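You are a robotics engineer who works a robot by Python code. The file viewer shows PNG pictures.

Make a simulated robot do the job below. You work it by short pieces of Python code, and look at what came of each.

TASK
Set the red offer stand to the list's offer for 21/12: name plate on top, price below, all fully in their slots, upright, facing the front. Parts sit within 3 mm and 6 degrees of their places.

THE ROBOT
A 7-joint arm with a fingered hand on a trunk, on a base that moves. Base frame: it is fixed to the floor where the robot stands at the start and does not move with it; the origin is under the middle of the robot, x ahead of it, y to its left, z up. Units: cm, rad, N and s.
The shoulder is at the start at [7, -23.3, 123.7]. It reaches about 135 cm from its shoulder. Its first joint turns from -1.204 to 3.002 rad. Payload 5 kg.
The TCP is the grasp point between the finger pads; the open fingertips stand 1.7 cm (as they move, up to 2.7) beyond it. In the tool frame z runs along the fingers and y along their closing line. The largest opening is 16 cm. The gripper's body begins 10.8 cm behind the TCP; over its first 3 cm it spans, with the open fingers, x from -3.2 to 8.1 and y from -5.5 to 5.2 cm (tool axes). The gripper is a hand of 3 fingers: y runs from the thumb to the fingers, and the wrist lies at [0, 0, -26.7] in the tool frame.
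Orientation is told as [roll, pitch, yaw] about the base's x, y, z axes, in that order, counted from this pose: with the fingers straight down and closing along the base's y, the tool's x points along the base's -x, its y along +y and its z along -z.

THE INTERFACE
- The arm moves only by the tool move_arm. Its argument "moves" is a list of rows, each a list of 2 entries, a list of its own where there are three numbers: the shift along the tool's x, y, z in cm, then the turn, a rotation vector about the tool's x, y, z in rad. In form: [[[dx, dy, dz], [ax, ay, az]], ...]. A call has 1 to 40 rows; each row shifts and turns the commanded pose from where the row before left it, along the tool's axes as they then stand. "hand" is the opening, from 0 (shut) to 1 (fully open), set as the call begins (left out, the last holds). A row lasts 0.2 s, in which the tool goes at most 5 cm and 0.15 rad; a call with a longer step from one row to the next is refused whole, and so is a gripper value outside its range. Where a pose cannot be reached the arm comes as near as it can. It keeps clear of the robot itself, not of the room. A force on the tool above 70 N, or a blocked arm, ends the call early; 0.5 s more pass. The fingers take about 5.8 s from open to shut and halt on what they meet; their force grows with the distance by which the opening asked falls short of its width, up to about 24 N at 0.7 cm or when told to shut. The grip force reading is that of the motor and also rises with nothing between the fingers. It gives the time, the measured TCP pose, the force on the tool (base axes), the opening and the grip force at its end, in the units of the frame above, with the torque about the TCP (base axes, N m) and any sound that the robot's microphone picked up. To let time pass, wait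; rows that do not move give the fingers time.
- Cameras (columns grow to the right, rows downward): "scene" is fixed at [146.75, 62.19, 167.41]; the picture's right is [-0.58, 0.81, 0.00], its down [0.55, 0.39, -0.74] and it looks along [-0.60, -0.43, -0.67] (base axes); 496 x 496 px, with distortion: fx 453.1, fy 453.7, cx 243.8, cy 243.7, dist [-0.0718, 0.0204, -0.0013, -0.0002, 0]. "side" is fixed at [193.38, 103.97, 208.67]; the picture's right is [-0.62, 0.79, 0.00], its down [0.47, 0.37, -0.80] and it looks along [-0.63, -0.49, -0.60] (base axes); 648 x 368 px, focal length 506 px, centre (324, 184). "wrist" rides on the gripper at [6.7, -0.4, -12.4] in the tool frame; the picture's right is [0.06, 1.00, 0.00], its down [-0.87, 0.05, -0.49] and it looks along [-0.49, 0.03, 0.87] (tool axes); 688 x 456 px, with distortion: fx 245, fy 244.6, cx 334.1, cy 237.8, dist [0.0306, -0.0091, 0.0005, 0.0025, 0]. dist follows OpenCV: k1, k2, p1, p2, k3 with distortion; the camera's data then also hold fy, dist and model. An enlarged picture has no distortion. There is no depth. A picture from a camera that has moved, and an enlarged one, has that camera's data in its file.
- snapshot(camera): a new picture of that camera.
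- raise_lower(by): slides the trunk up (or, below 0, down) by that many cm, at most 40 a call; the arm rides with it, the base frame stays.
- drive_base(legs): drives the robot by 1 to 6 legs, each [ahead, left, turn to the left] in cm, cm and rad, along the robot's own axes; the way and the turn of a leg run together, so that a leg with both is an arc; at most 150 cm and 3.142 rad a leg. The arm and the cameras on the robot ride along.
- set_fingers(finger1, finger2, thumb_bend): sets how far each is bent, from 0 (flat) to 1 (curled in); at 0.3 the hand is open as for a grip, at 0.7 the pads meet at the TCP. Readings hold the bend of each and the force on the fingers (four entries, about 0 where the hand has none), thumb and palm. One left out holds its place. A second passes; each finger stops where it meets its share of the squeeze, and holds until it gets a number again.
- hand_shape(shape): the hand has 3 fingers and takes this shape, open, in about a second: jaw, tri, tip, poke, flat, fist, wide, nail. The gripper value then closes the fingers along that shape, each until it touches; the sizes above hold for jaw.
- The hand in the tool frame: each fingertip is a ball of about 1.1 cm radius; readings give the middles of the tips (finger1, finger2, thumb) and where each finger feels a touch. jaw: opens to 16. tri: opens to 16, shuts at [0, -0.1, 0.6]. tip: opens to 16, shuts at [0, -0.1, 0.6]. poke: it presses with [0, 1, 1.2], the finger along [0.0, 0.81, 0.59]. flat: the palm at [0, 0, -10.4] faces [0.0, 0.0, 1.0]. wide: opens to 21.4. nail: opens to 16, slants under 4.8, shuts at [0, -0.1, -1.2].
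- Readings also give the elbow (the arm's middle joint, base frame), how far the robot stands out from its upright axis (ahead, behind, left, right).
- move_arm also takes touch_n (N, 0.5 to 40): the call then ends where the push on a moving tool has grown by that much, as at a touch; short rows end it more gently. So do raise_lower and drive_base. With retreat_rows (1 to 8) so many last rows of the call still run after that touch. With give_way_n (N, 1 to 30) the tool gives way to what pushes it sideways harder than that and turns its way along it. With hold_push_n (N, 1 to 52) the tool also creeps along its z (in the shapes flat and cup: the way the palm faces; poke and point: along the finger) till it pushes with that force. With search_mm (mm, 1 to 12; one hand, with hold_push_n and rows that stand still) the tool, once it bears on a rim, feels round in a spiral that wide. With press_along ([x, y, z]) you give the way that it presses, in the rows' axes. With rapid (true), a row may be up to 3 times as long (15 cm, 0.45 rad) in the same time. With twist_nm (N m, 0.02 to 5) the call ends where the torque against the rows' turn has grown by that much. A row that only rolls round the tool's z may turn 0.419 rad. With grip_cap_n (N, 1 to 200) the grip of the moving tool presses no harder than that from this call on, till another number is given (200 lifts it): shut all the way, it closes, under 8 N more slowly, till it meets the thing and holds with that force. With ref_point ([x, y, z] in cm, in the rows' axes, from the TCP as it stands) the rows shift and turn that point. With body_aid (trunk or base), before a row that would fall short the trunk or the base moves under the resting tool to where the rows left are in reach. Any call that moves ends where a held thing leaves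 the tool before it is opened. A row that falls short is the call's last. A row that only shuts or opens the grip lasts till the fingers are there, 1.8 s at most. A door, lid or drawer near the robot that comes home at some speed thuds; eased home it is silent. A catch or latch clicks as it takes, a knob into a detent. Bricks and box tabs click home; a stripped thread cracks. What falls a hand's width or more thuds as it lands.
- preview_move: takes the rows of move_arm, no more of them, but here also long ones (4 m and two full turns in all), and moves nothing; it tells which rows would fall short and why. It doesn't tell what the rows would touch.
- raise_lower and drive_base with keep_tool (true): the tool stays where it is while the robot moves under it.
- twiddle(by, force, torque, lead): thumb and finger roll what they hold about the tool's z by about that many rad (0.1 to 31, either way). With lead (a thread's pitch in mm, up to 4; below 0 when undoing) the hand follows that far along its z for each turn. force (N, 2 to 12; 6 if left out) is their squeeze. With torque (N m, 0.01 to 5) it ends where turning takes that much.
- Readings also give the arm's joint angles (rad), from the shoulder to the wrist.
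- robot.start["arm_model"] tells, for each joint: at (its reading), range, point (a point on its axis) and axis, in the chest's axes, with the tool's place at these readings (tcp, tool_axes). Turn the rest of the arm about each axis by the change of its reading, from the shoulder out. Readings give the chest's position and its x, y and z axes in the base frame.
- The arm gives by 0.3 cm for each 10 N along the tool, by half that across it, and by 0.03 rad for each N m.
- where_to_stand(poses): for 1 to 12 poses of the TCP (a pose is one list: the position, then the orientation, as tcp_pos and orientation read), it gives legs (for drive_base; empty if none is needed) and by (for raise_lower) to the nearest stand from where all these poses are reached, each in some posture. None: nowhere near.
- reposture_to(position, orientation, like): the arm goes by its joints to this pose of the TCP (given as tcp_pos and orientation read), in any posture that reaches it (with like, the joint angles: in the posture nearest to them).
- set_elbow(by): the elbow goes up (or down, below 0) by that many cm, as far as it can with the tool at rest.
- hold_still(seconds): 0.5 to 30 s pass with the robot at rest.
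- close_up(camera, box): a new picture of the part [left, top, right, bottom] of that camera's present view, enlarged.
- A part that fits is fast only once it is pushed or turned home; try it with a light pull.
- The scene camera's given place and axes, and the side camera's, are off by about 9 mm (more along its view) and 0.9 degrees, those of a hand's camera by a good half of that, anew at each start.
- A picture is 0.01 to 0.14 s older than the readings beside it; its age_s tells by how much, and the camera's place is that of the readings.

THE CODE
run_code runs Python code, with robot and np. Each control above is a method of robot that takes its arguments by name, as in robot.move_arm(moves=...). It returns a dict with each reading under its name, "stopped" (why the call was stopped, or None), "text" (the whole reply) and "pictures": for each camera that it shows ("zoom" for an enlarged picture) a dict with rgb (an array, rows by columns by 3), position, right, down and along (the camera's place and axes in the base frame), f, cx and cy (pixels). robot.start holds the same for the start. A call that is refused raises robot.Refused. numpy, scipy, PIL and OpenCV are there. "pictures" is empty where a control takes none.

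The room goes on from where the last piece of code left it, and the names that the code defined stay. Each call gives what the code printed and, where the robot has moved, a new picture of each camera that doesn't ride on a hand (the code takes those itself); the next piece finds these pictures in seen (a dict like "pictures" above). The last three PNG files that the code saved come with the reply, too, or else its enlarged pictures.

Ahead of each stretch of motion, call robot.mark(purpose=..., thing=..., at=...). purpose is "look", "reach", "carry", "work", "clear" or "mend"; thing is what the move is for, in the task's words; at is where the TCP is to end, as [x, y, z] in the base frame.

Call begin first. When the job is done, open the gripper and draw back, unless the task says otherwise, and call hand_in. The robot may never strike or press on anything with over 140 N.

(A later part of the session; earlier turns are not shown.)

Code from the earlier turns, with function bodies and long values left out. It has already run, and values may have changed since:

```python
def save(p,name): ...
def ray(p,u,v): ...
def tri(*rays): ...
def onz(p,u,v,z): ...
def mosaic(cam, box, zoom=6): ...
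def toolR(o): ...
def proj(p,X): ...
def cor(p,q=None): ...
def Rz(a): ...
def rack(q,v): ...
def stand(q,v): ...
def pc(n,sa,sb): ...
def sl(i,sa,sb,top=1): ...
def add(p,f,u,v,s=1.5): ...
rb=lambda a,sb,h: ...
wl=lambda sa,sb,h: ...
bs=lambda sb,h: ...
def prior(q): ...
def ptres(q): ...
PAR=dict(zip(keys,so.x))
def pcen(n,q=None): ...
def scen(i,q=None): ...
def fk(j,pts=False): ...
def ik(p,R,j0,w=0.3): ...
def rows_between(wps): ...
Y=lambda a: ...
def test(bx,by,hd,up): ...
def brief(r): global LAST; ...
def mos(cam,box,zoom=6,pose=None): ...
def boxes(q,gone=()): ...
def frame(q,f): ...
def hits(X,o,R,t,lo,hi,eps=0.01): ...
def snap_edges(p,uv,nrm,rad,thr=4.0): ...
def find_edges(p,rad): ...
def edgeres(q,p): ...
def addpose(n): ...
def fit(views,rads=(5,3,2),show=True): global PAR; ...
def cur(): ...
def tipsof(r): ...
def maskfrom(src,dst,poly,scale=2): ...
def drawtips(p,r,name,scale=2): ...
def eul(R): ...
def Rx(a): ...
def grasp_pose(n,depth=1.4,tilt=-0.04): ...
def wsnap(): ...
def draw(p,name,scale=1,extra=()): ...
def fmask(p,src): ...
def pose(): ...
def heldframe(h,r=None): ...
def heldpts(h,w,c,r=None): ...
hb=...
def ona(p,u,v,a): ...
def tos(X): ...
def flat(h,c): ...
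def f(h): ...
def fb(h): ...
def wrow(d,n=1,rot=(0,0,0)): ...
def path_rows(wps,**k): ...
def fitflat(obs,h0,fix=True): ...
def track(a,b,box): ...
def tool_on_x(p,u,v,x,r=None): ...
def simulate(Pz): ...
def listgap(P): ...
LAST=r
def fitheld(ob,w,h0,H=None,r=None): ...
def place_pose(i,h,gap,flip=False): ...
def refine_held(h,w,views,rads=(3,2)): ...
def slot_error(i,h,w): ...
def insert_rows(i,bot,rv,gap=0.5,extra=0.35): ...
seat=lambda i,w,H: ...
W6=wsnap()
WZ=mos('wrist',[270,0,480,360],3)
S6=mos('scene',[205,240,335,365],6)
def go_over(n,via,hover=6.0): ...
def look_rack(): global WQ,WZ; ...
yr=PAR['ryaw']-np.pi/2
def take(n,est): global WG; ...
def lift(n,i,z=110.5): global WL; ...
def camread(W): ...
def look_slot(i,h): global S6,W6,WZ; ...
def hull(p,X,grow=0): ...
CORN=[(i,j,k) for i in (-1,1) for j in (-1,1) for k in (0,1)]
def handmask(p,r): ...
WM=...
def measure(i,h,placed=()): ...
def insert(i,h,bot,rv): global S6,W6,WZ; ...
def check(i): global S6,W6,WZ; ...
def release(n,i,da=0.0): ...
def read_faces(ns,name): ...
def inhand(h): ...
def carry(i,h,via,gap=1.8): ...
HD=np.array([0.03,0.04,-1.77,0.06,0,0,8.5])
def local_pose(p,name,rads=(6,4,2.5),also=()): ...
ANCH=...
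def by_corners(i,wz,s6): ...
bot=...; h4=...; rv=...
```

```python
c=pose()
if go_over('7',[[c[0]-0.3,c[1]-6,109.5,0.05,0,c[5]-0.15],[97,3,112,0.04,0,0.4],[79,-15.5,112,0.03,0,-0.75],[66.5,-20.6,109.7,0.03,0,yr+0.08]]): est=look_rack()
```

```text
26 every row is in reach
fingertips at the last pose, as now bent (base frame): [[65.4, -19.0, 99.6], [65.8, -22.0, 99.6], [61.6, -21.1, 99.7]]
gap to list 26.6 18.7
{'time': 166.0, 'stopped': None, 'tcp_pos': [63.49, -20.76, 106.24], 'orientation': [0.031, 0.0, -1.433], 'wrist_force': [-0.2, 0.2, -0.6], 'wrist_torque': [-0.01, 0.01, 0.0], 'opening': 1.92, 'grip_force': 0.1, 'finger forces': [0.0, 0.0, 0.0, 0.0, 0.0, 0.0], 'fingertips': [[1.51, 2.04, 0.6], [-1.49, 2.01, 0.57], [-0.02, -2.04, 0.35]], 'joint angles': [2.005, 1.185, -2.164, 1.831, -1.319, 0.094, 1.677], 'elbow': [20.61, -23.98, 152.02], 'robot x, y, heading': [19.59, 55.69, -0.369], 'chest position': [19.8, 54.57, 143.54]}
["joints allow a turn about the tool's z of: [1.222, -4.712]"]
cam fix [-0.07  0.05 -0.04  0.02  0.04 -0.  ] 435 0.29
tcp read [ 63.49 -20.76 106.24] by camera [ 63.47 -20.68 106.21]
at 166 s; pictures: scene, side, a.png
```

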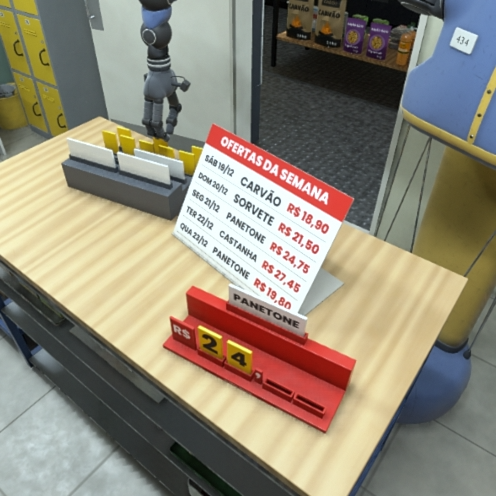

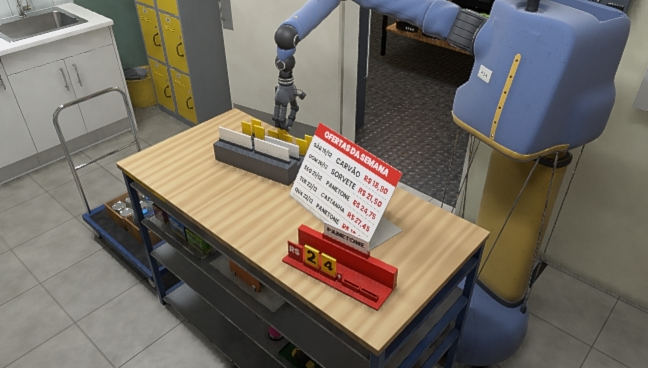

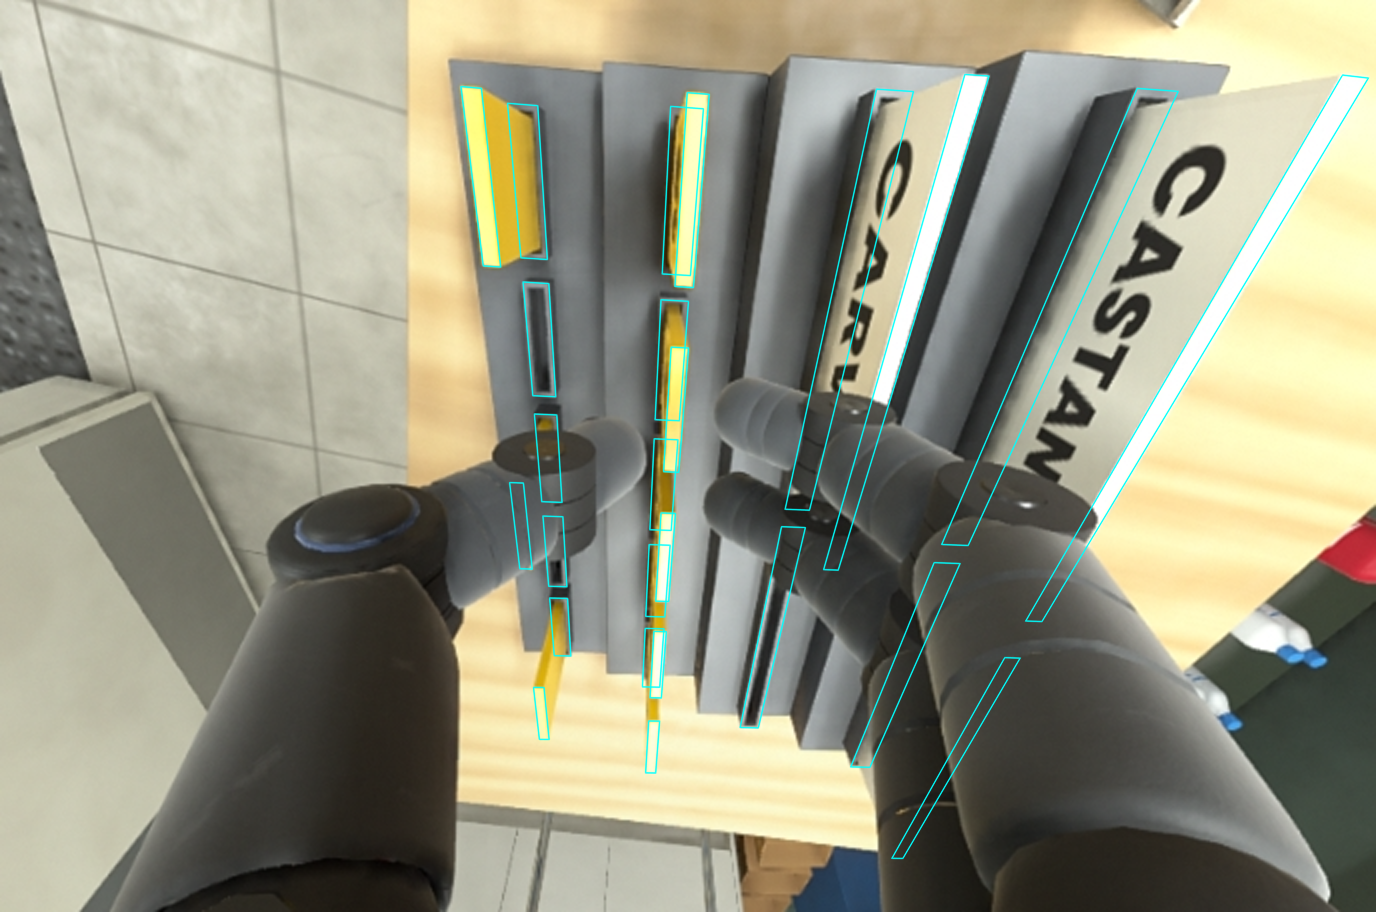

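```python
if take('7',est):
    lift('7',3,112.3);inhand(HD)
```

```text
{'time': 168.0, 'stopped': None, 'tcp_pos': [63.83, -21.13, 99.76], 'orientation': [0.022, -0.004, -1.423], 'wrist_force': [-1.0, 0.6, 0.5], 'wrist_torque': [-0.03, -0.01, 0.02], 'opening': 1.92, 'grip_force': 0.0, 'finger forces': [0.0, 0.0, 0.0, 0.1, 0.0, 0.1], 'fingertips': [[1.51, 2.04, 0.6], [-1.49, 2.01, 0.57], [-0.02, -2.04, 0.35]], 'joint angles': [1.915, 1.161, -2.197, 1.794, -1.22, 0.052, 1.658], 'elbow': [22.52, -24.54, 149.93], 'robot x, y, heading': [19.59, 55.69, -0.369], 'chest position': [19.77, 54.58, 143.45]}
["joints allow a turn about the tool's z of: [1.396, -4.712]"]
{'time': 169.6, 'stopped': None, 'tcp_pos': [63.86, -21.13, 99.75], 'orientation': [0.022, -0.003, -1.422], 'wrist_force': [-0.2, 0.0, 1.4], 'wrist_torque': [-0.03, -0.01, -0.02], 'opening': 0.28, 'grip_force': 17.9, 'finger forces': [8.8, 7.7, 0.0, 0.0, 16.1, 0.0], 'fingertips': [[1.44, 0.99, 0.59], [-1.54, 1.15, 0.64], [-0.04, -1.19, 0.39]], 'joint angles': [1.915, 1.161, -2.197, 1.794, -1.218, 0.052, 1.658], 'elbow': [22.52, -24.54, 149.93], 'robot x, y, heading': [19.59, 55.69, -0.369], 'chest position': [19.78, 54.57, 143.45]}
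['mean force: [0.1, 0.07, 0.24]', 'touch: [[1.42, 0.22, 0.6], [-1.49, 0.34, 0.55], [0.02, -0.26, 0.43]]', "joints allow a turn about the tool's z of: [1.396, -4.712]"]
{'time': 172.3, 'stopped': None, 'tcp_pos': [63.75, -21.12, 112.19], 'orientation': [0.023, -0.004, -1.423], 'wrist_force': [0.1, -0.3, -0.9], 'wrist_torque': [0.03, 0.01, 0.0], 'opening': 0.28, 'grip_force': 18.4, 'finger forces': [8.5, 7.8, 0.0, 0.1, 16.3, 0.0], 'fingertips': [[1.44, 0.99, 0.59], [-1.54, 1.15, 0.64], [-0.04, -1.19, 0.39]], 'joint angles': [2.068, 1.182, -2.119, 1.822, -1.424, 0.143, 1.658], 'elbow': [20.28, -24.25, 153.66], 'robot x, y, heading': [19.59, 55.69, -0.369], 'chest position': [19.76, 54.57, 143.5]}
['touch: [[1.47, 0.26, 0.56], [-1.48, 0.28, 0.47], [0.02, -0.25, 0.51]]', "joints allow a turn about the tool's z of: [1.222, -4.712]"]
at 172 s; pictures: scene, side, a.png, b.png
```

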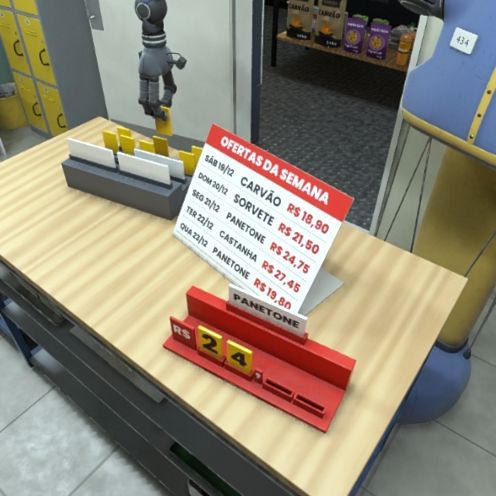

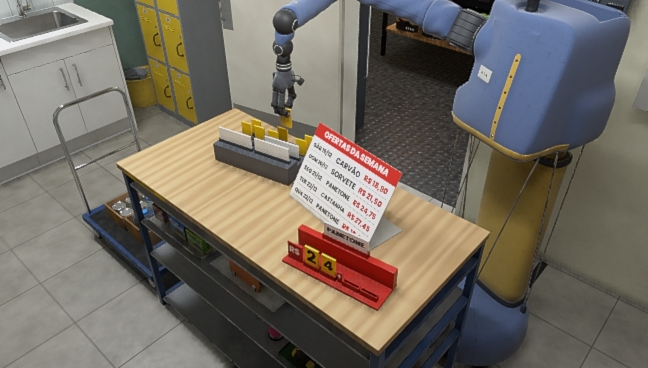

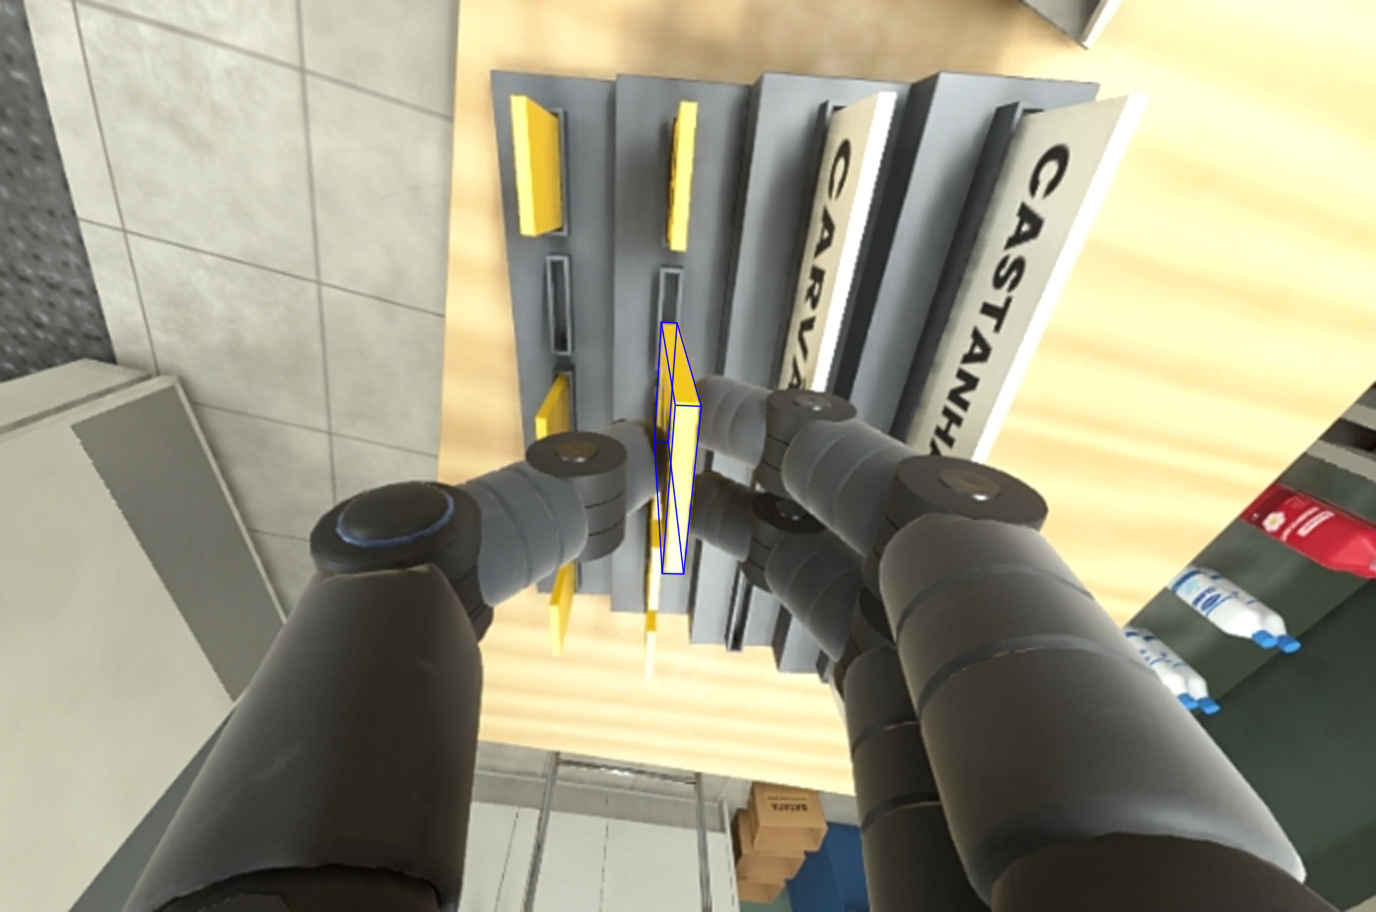

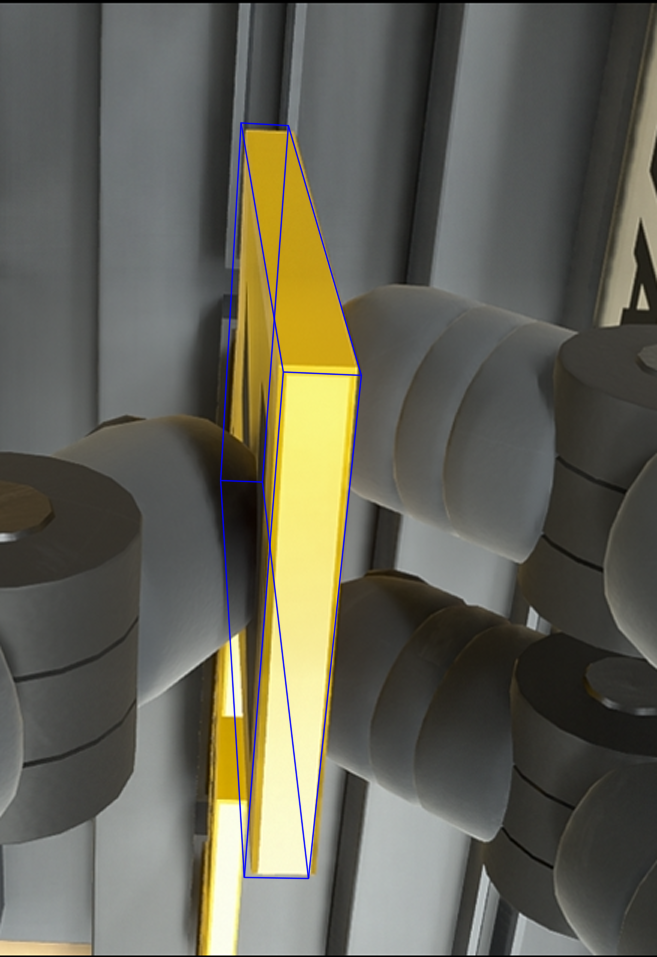

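```python
c=pose();HD[5]=-0.012
if carry(3,HD,[[70,-19.5,114.5,c[3],0,c[5]+0.22],[79,-15.5,115.3,0.03,0,c[5]+0.6],[97,3,114,0.04,0,0.25],[105.5,24,113,0.05,0,1.05]]):
    look_slot(3,HD)
```

```text
[106.54  43.57 102.14   0.06   0.     1.63]
34 3.0 every row is in reach
fingertips at the last pose, as now bent (base frame): [[104.8, 42.0, 97.6], [104.5, 45.0, 97.6], [106.9, 43.6, 97.7]]
gaps 30.8 18.7 2.9
{'time': 180.2, 'stopped': None, 'tcp_pos': [106.28, 43.57, 109.02], 'orientation': [0.062, -0.001, 1.63], 'wrist_force': [0.1, 0.5, -0.1], 'wrist_torque': [0.0, -0.04, 0.02], 'opening': 0.28, 'grip_force': 17.9, 'finger forces': [8.4, 7.8, 0.0, 0.1, 16.1, 0.0], 'fingertips': [[1.44, 0.99, 0.59], [-1.54, 1.15, 0.64], [-0.04, -1.19, 0.39]], 'joint angles': [1.913, -0.168, -2.204, 1.162, -1.086, 0.618, -0.646], 'elbow': [71.25, 23.84, 160.0], 'robot x, y, heading': [19.59, 55.69, -0.369], 'chest position': [20.4, 55.12, 143.47]}
['touch: [[1.48, 0.16, 0.64], [-1.49, 0.26, 0.49], [0.02, -0.26, 0.59]]', "joints allow a turn about the tool's z of: [3.84, -2.618]"]
{'time': 181.9, 'stopped': None, 'tcp_pos': [106.72, 43.58, 102.23], 'orientation': [0.057, 0.005, 1.63], 'wrist_force': [0.7, 0.7, -0.4], 'wrist_torque': [0.0, 0.0, -0.02], 'opening': 0.28, 'grip_force': 18.1, 'finger forces': [8.3, 7.9, 0.0, 0.0, 16.2, 0.1], 'fingertips': [[1.44, 0.99, 0.59], [-1.54, 1.15, 0.64], [-0.04, -1.19, 0.39]], 'joint angles': [1.805, -0.171, -2.185, 1.112, -1.107, 0.524, -0.681], 'elbow': [72.48, 23.6, 154.07], 'robot x, y, heading': [19.59, 55.69, -0.369], 'chest position': [20.44, 55.1, 143.47]}
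['touch: [[1.52, 0.18, 0.68], [-1.5, 0.34, 0.46], [-0.02, -0.28, 0.5]]', "joints allow a turn about the tool's z of: [3.84, -2.618]"]
at 182 s; pictures: scene, side, a.png, b.png
```

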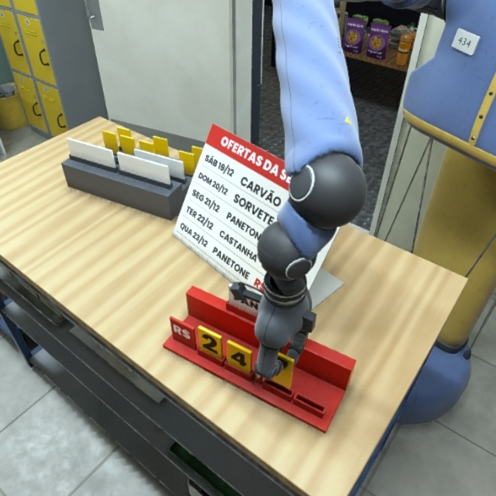

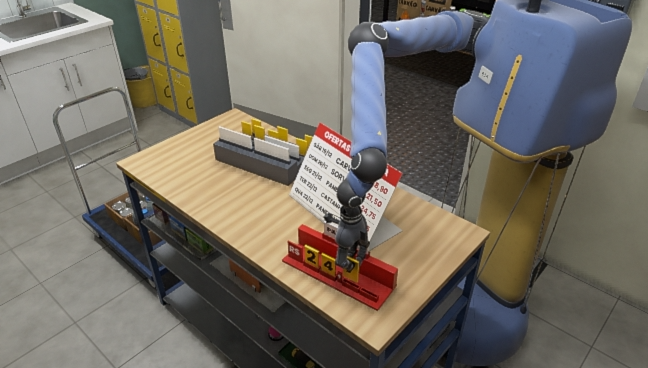

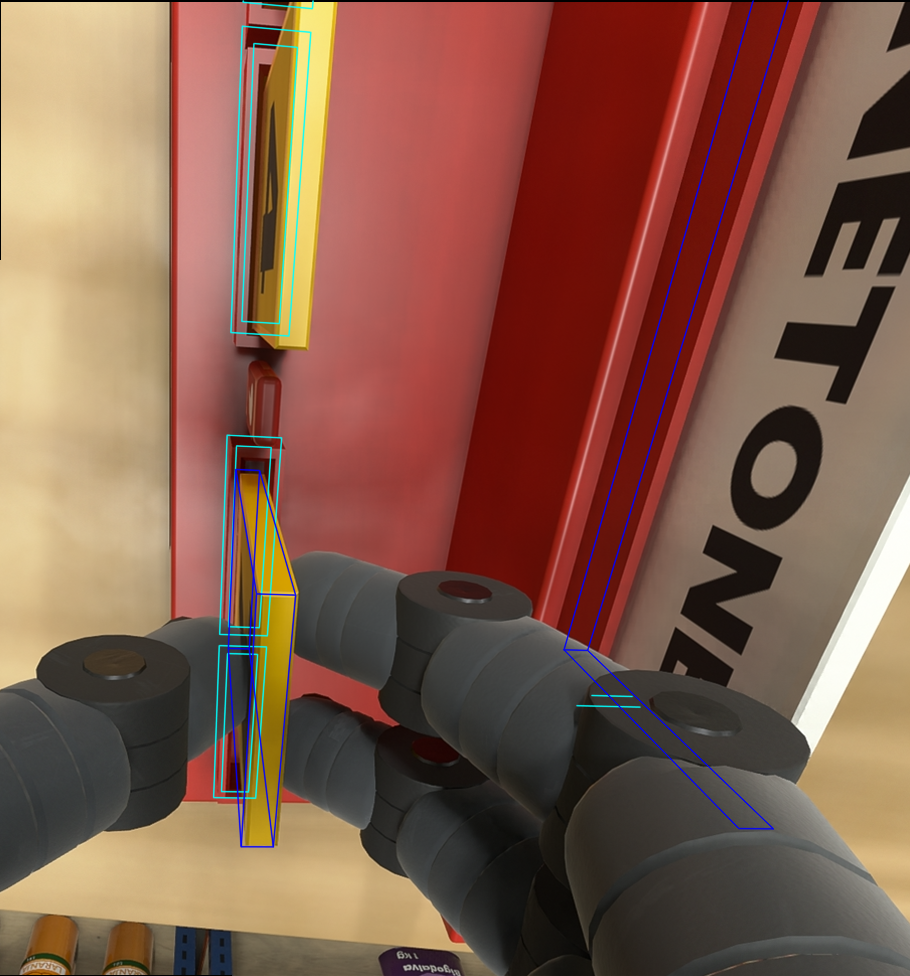

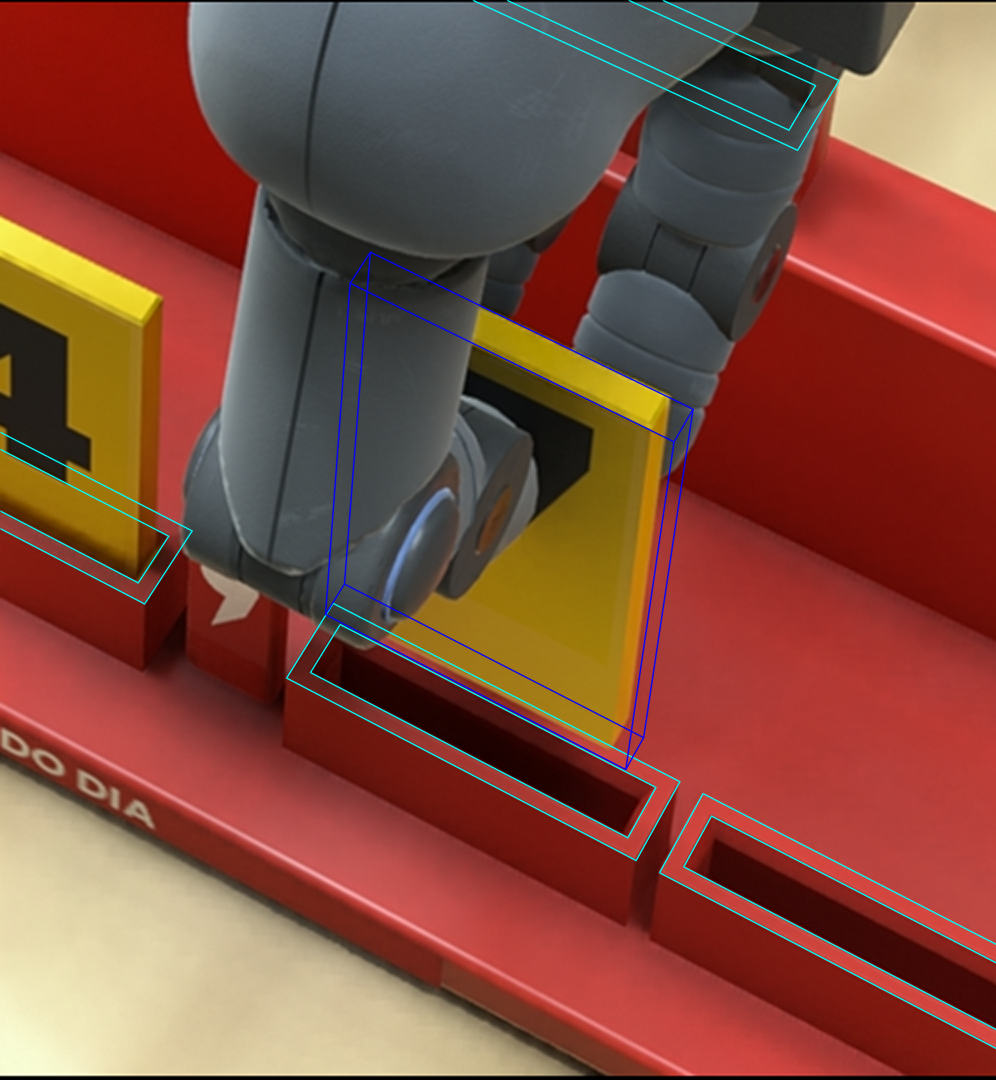

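```python
def inner(i,sa,sb): return stand(PAR,[PAR['ad']+sa*.477,PAR[f'b{i}']+sb*2.69,PAR['hb']+PAR['hs']])
def anchor(placed,pts):
    WZ['mask']=WM+[hull(WZ,heldpts(HD,5,CORN,camread(W6)),5)]
    for k in placed:
        (R,t),lo,hi,_=seat(k,5,8.5)[0];X=(np.array(CORN)*[2.5,.3,6.5])@R.T+t
        WZ['mask'].append(hull(WZ,X,1)+[6,10])
    ANCH.extend(pts);local_pose(WZ,'loc',also=(W6,))
anchor((2,),[(sl(2,1,-1)(PAR),(247,47)),(inner(2,1,-1),(259,64)),(sl(2,1,1)(PAR),(236,346)),(inner(3,1,-1),(241,458)),(inner(3,-1,-1),(275,459))])
h7,bot,rv=by_corners(3,[(257,592),(296,593),(243,845),(276,846),(238,472),(262,473)],[(649,427),(668,397),(613,747),(631,718)])
```

```text
anchor [ 0.17 -0.32  0.07] [ 0.62 -0.02  0.08 -0.12 -0.51  0.41 -0.33 -0.46 -0.05  0.13  0.56 -1.05  0.22]
cam fix [ 0.16 -0.3   0.07 -0.03 -0.01 -0.05] 92 0.2
[0.312, -0.111, -1.879, 0.049, -0.01, -0.026, 8.499] [-0.78 -0.71 -0.54 -0.87  1.69  1.76  0.97  0.79  1.31  1.01  1.15  0.74 -0.06  1.66 -0.31 -0.57 -1.08  1.84 -1.42 -0.54 -0.11]
held [0.308, -0.096, -1.839, 0.05, -0.01, -0.021, 8.499] 192 0.28
bottom - slot (stand axes) [ 0.25 -0.23  1.96] turn needed [-0.0053, -0.007, -0.0106]
at 182 s; pictures: a.png, b.png
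```

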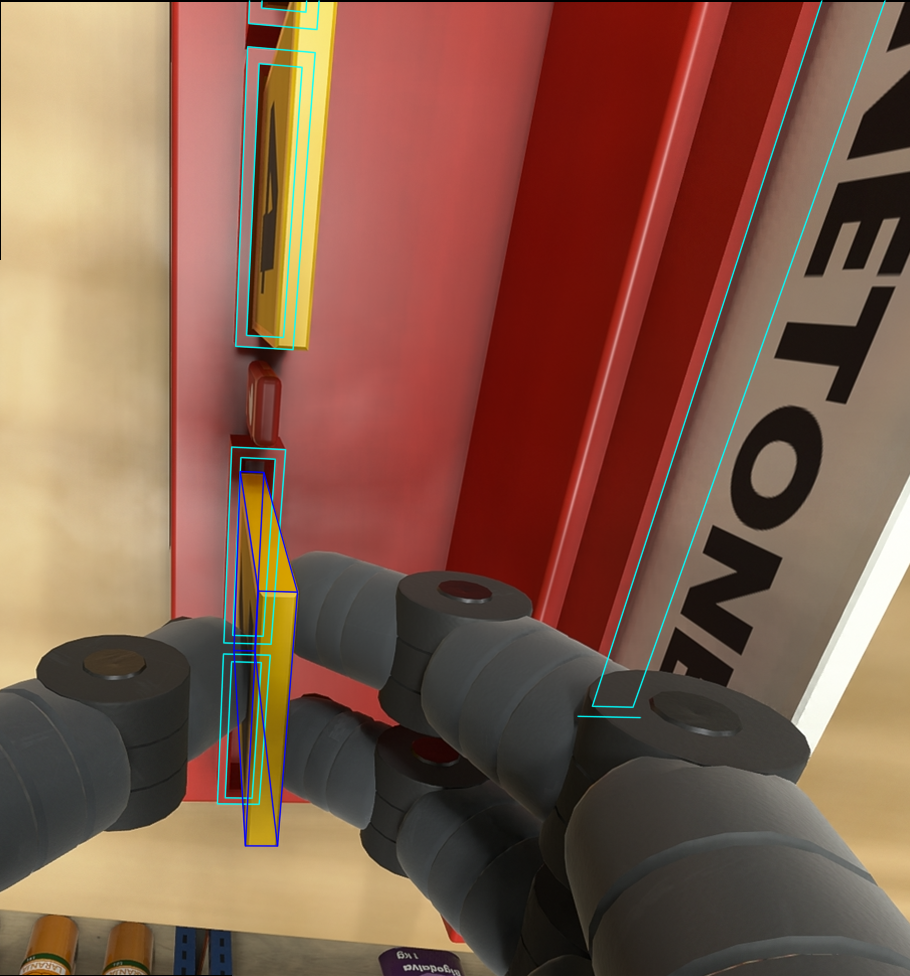

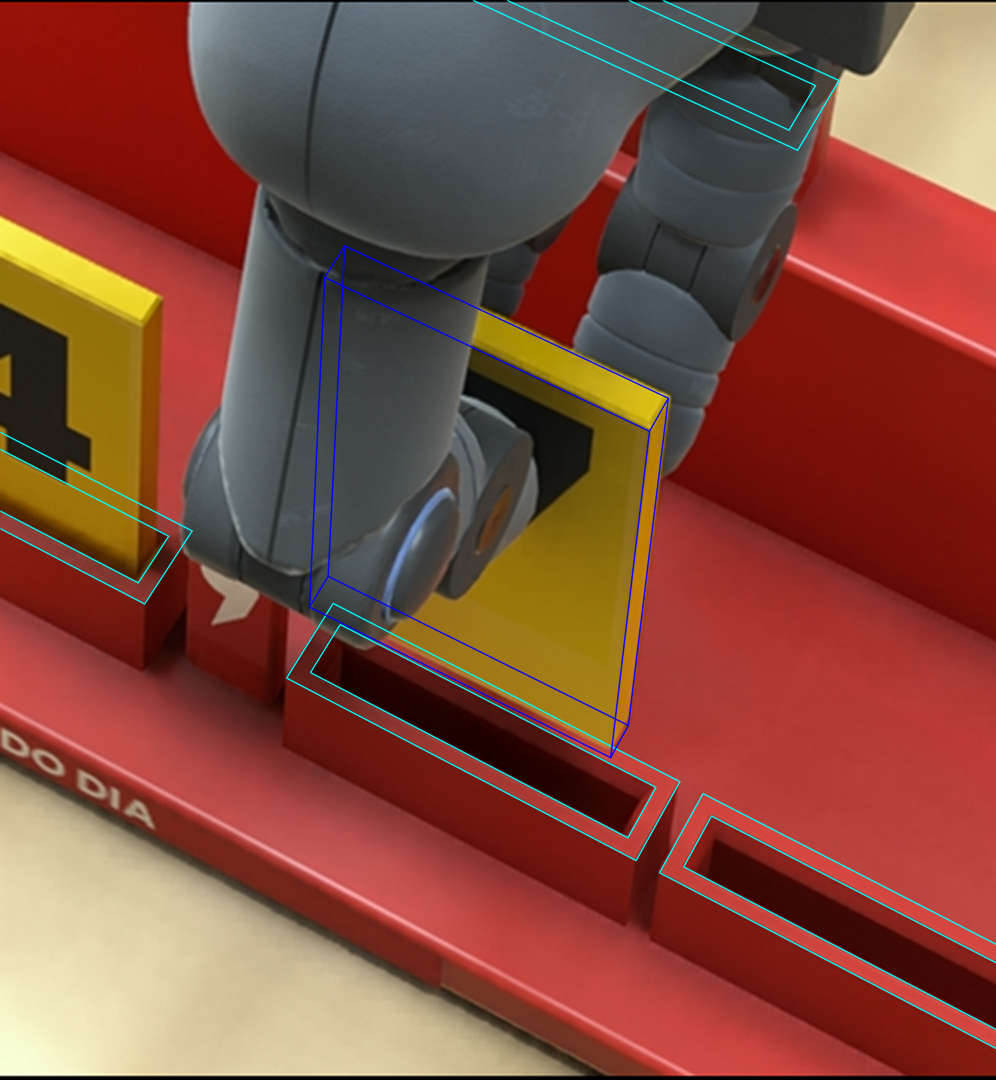

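```python
insert(3,h7,bot,rv)
```

```text
expect z 98.29920515151633
{'time': 185.7, 'stopped': "stopped in row 16: the force on the tool changed by as much as was asked; the commanded pose now lies on the row's line, as far along as the tool got", 'tcp_pos': [106.43, 43.76, 98.18], 'orientation': [0.048, 0.007, 1.622], 'wrist_force': [-0.5, -0.3, 0.8], 'wrist_torque': [-0.02, 0.01, 0.01], 'opening': 0.28, 'grip_force': 17.8, 'finger forces': [8.6, 7.8, 0.0, 0.1, 16.1, 0.0], 'fingertips': [[1.44, 0.99, 0.59], [-1.54, 1.15, 0.64], [-0.04, -1.19, 0.39]], 'joint angles': [1.738, -0.164, -2.154, 1.096, -1.122, 0.443, -0.689], 'elbow': [73.1, 23.11, 150.56], 'robot x, y, heading': [19.59, 55.69, -0.369], 'chest position': [20.4, 55.12, 143.43]}
['touch: [[1.55, 0.17, 0.63], [-1.55, 0.33, 0.49], [0.05, -0.32, 0.51]]', "joints allow a turn about the tool's z of: [3.84, -2.618]", "stopped in row 16: the force on the tool changed by as much as was asked; the commanded pose now lies on the row's line, as far along as the tool got"]
cam fix [ 0.26 -0.18  0.08 -0.01 -0.01 -0.02] 85 0.42
at 186 s; pictures: scene, side, a.png, b.png
```

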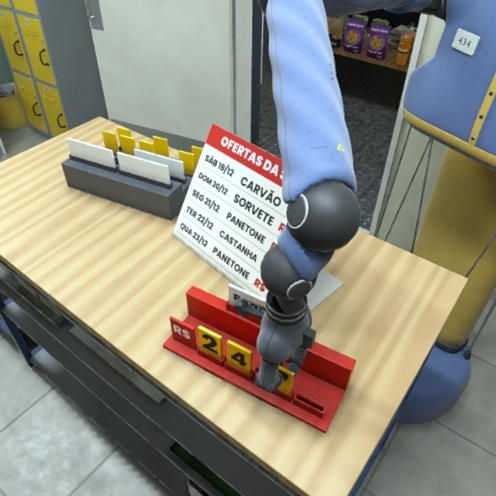

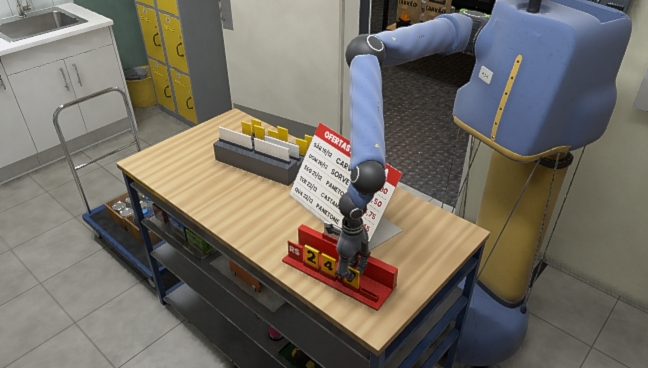

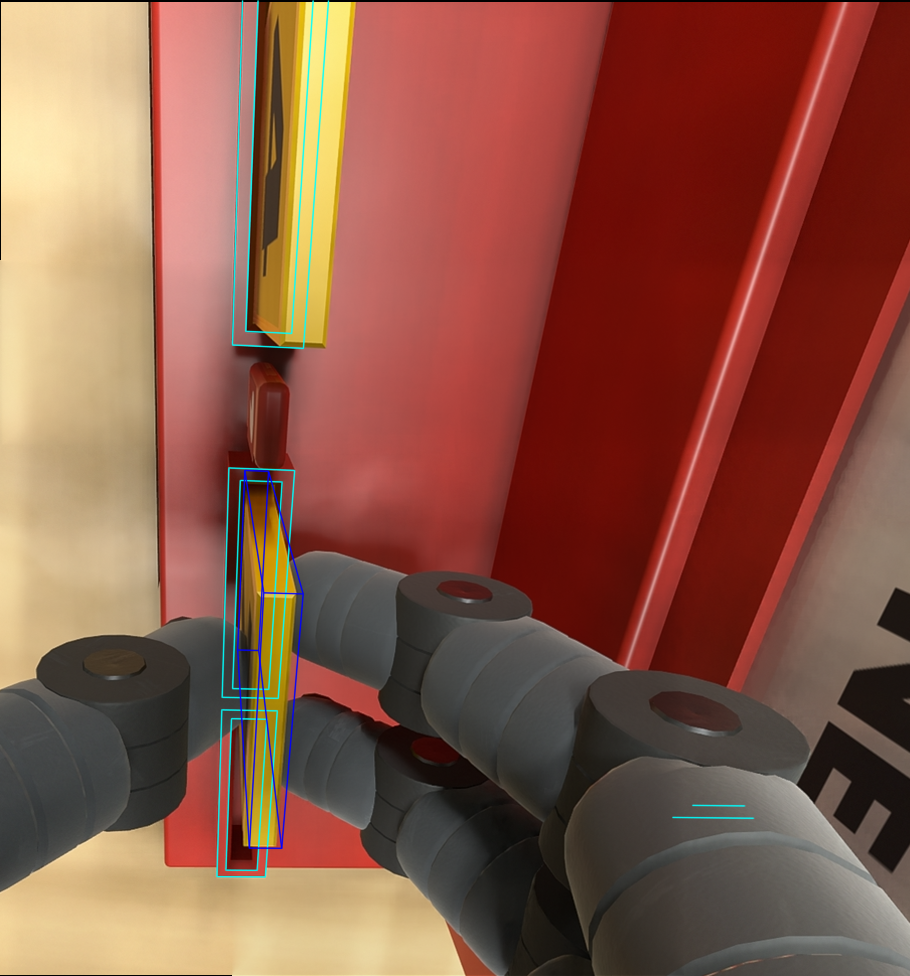

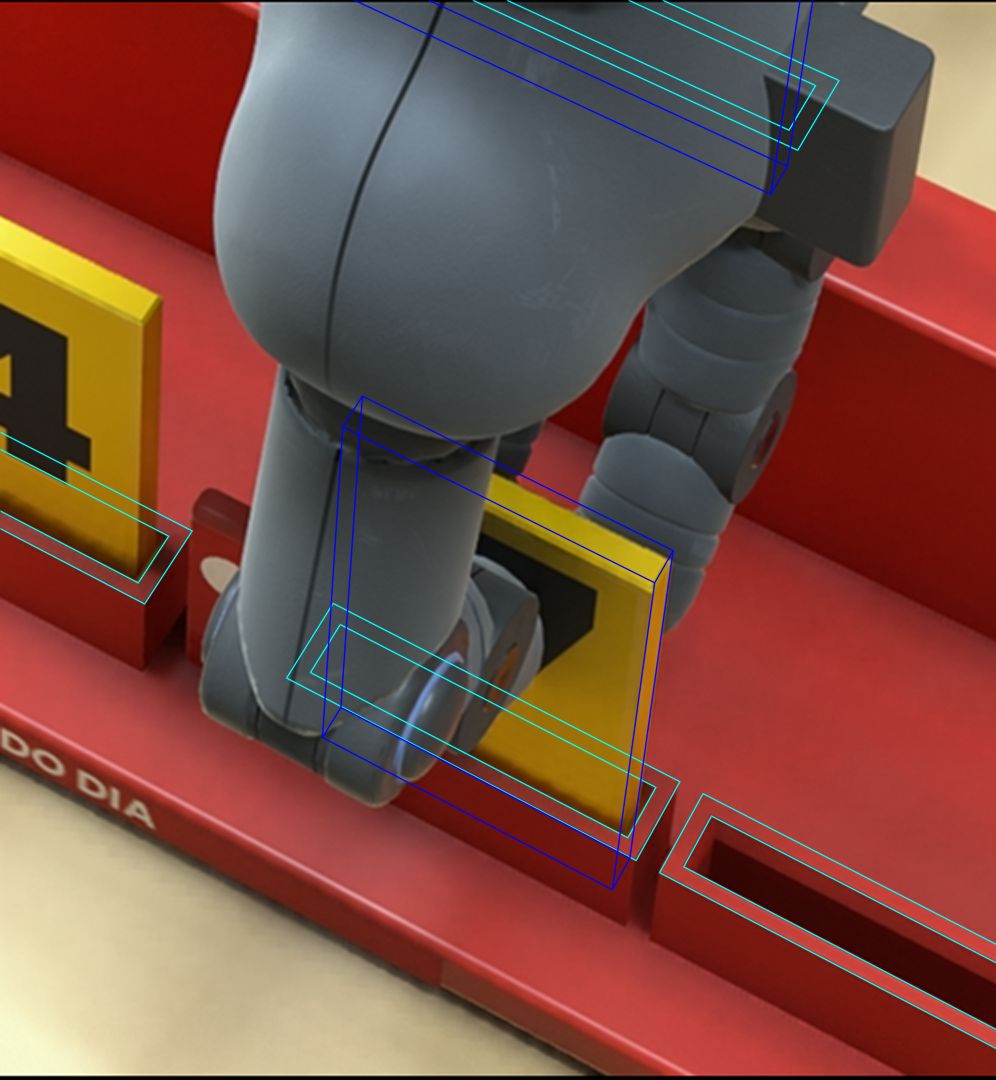

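```python
release('7',3)
```

```text
{'time': 186.9, 'stopped': None, 'tcp_pos': [106.4, 43.77, 98.16], 'orientation': [0.048, 0.007, 1.622], 'wrist_force': [-0.1, -0.2, 0.5], 'wrist_torque': [0.01, -0.02, -0.01], 'opening': 1.88, 'grip_force': 0.0, 'finger forces': [0.1, 0.1, 0.0, 0.1, 0.0, 0.1], 'fingertips': [[1.52, 2.06, 0.7], [-1.51, 1.82, 0.63], [0.07, -2.15, 0.5]], 'joint angles': [1.738, -0.162, -2.152, 1.1, -1.121, 0.442, -0.688], 'elbow': [73.01, 23.26, 151.03], 'robot x, y, heading': [19.59, 55.69, -0.369], 'chest position': [20.41, 55.11, 143.43]}
['mean force: [-0.1, -0.22, 0.5]', "joints allow a turn about the tool's z of: [3.84, -2.618]"]
{'time': 188.4, 'stopped': None, 'tcp_pos': [106.52, 43.72, 104.61], 'orientation': [0.043, 0.006, 1.622], 'wrist_force': [-0.4, -0.9, -1.0], 'wrist_torque': [-0.02, -0.03, -0.02], 'opening': 1.89, 'grip_force': 0.1, 'finger forces': [0.0, 0.1, 0.0, 0.0, 0.0, 0.1], 'fingertips': [[1.52, 2.06, 0.7], [-1.51, 1.82, 0.63], [0.07, -2.15, 0.5]], 'joint angles': [1.812, -0.145, -2.114, 1.134, -1.169, 0.48, -0.689], 'elbow': [72.03, 22.49, 154.82], 'robot x, y, heading': [19.59, 55.69, -0.369], 'chest position': [20.4, 55.11, 143.43]}
["joints allow a turn about the tool's z of: [3.84, -2.618]"]
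cam fix [ 0.18 -0.22  0.11 -0.03 -0.03 -0.05] 116 0.24
at 188 s; pictures: scene, side, a.png, b.png
```

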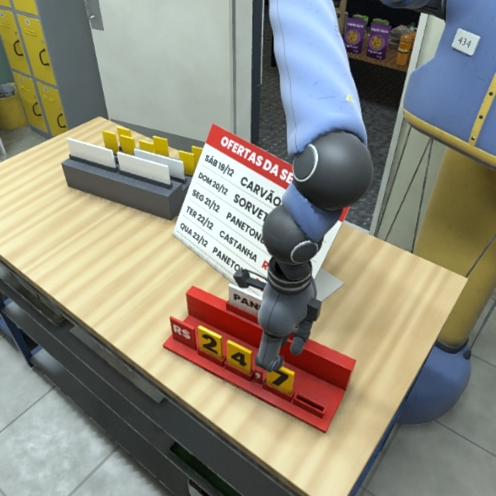

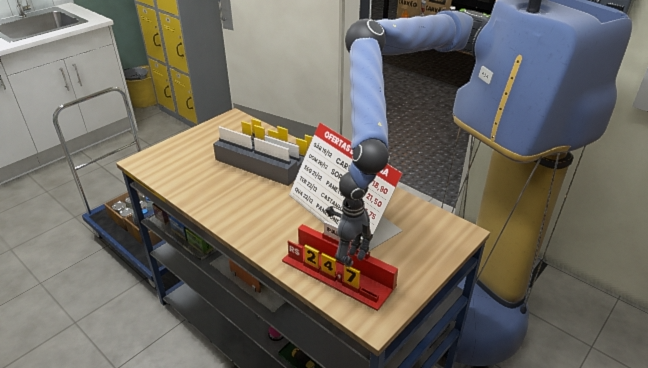

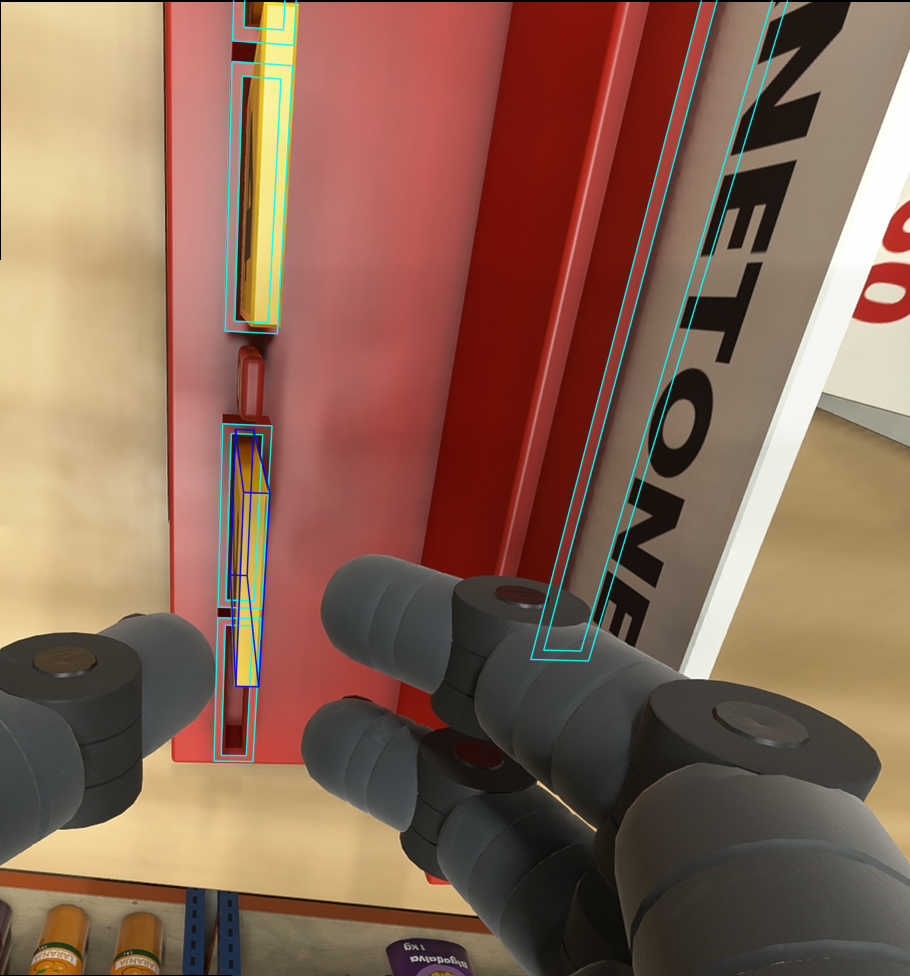

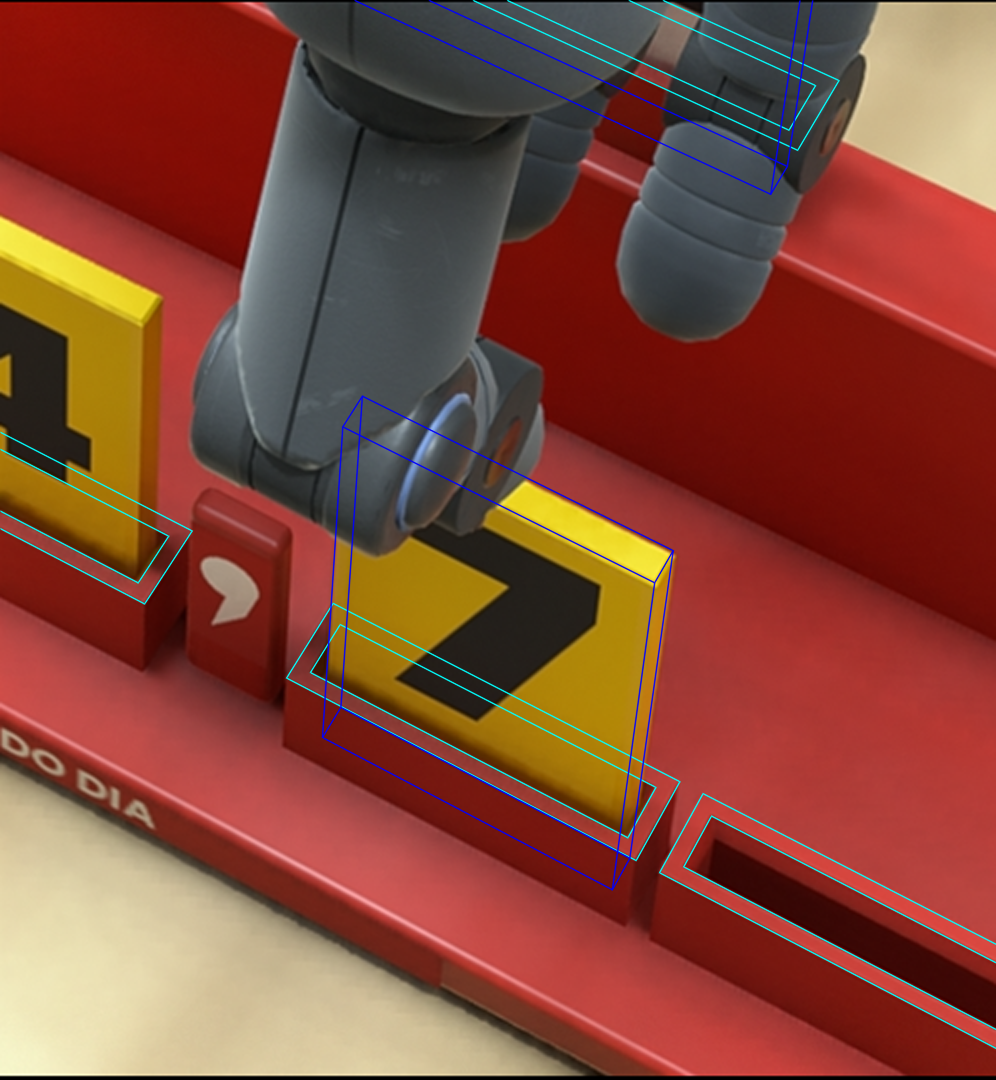

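```python
c=pose()
if go_over('5',[[c[0]+0.2,c[1]-6,109.5,0.045,0,c[5]-0.12],[98,3,112,0.04,0,0.45],[77,-29,111.5,0.03,0,-0.8],[63.5,-41,108.3,0.03,0,yr+0.06]]): est=look_rack()
```

```text
28 every row is in reach
fingertips at the last pose, as now bent (base frame): [[61.4, -40.7, 97.6], [61.7, -43.7, 97.7], [57.5, -42.8, 97.7]]
gap to list 33.1 25.3
{'time': 195.2, 'stopped': None, 'tcp_pos': [59.15, -42.59, 104.25], 'orientation': [0.023, -0.002, -1.426], 'wrist_force': [0.2, -0.1, -0.5], 'wrist_torque': [0.0, -0.02, -0.03], 'opening': 1.89, 'grip_force': 0.0, 'finger forces': [0.1, 0.0, 0.0, 0.1, 0.1, 0.0], 'fingertips': [[1.52, 2.06, 0.7], [-1.51, 1.82, 0.63], [0.07, -2.15, 0.5]], 'joint angles': [1.901, 1.215, -2.124, 1.344, -1.335, 0.166, 1.176], 'elbow': [19.72, -24.69, 149.18], 'robot x, y, heading': [19.59, 55.69, -0.369], 'chest position': [19.81, 54.42, 143.57]}
["joints allow a turn about the tool's z of: [1.745, -4.189]"]
cam fix [-0.12  0.1  -0.1   0.   -0.02  0.05] 280 0.25
tcp read [ 59.15 -42.59 104.25] by camera [ 59.11 -42.6  104.12]
at 195 s; pictures: scene, side, a.png
```

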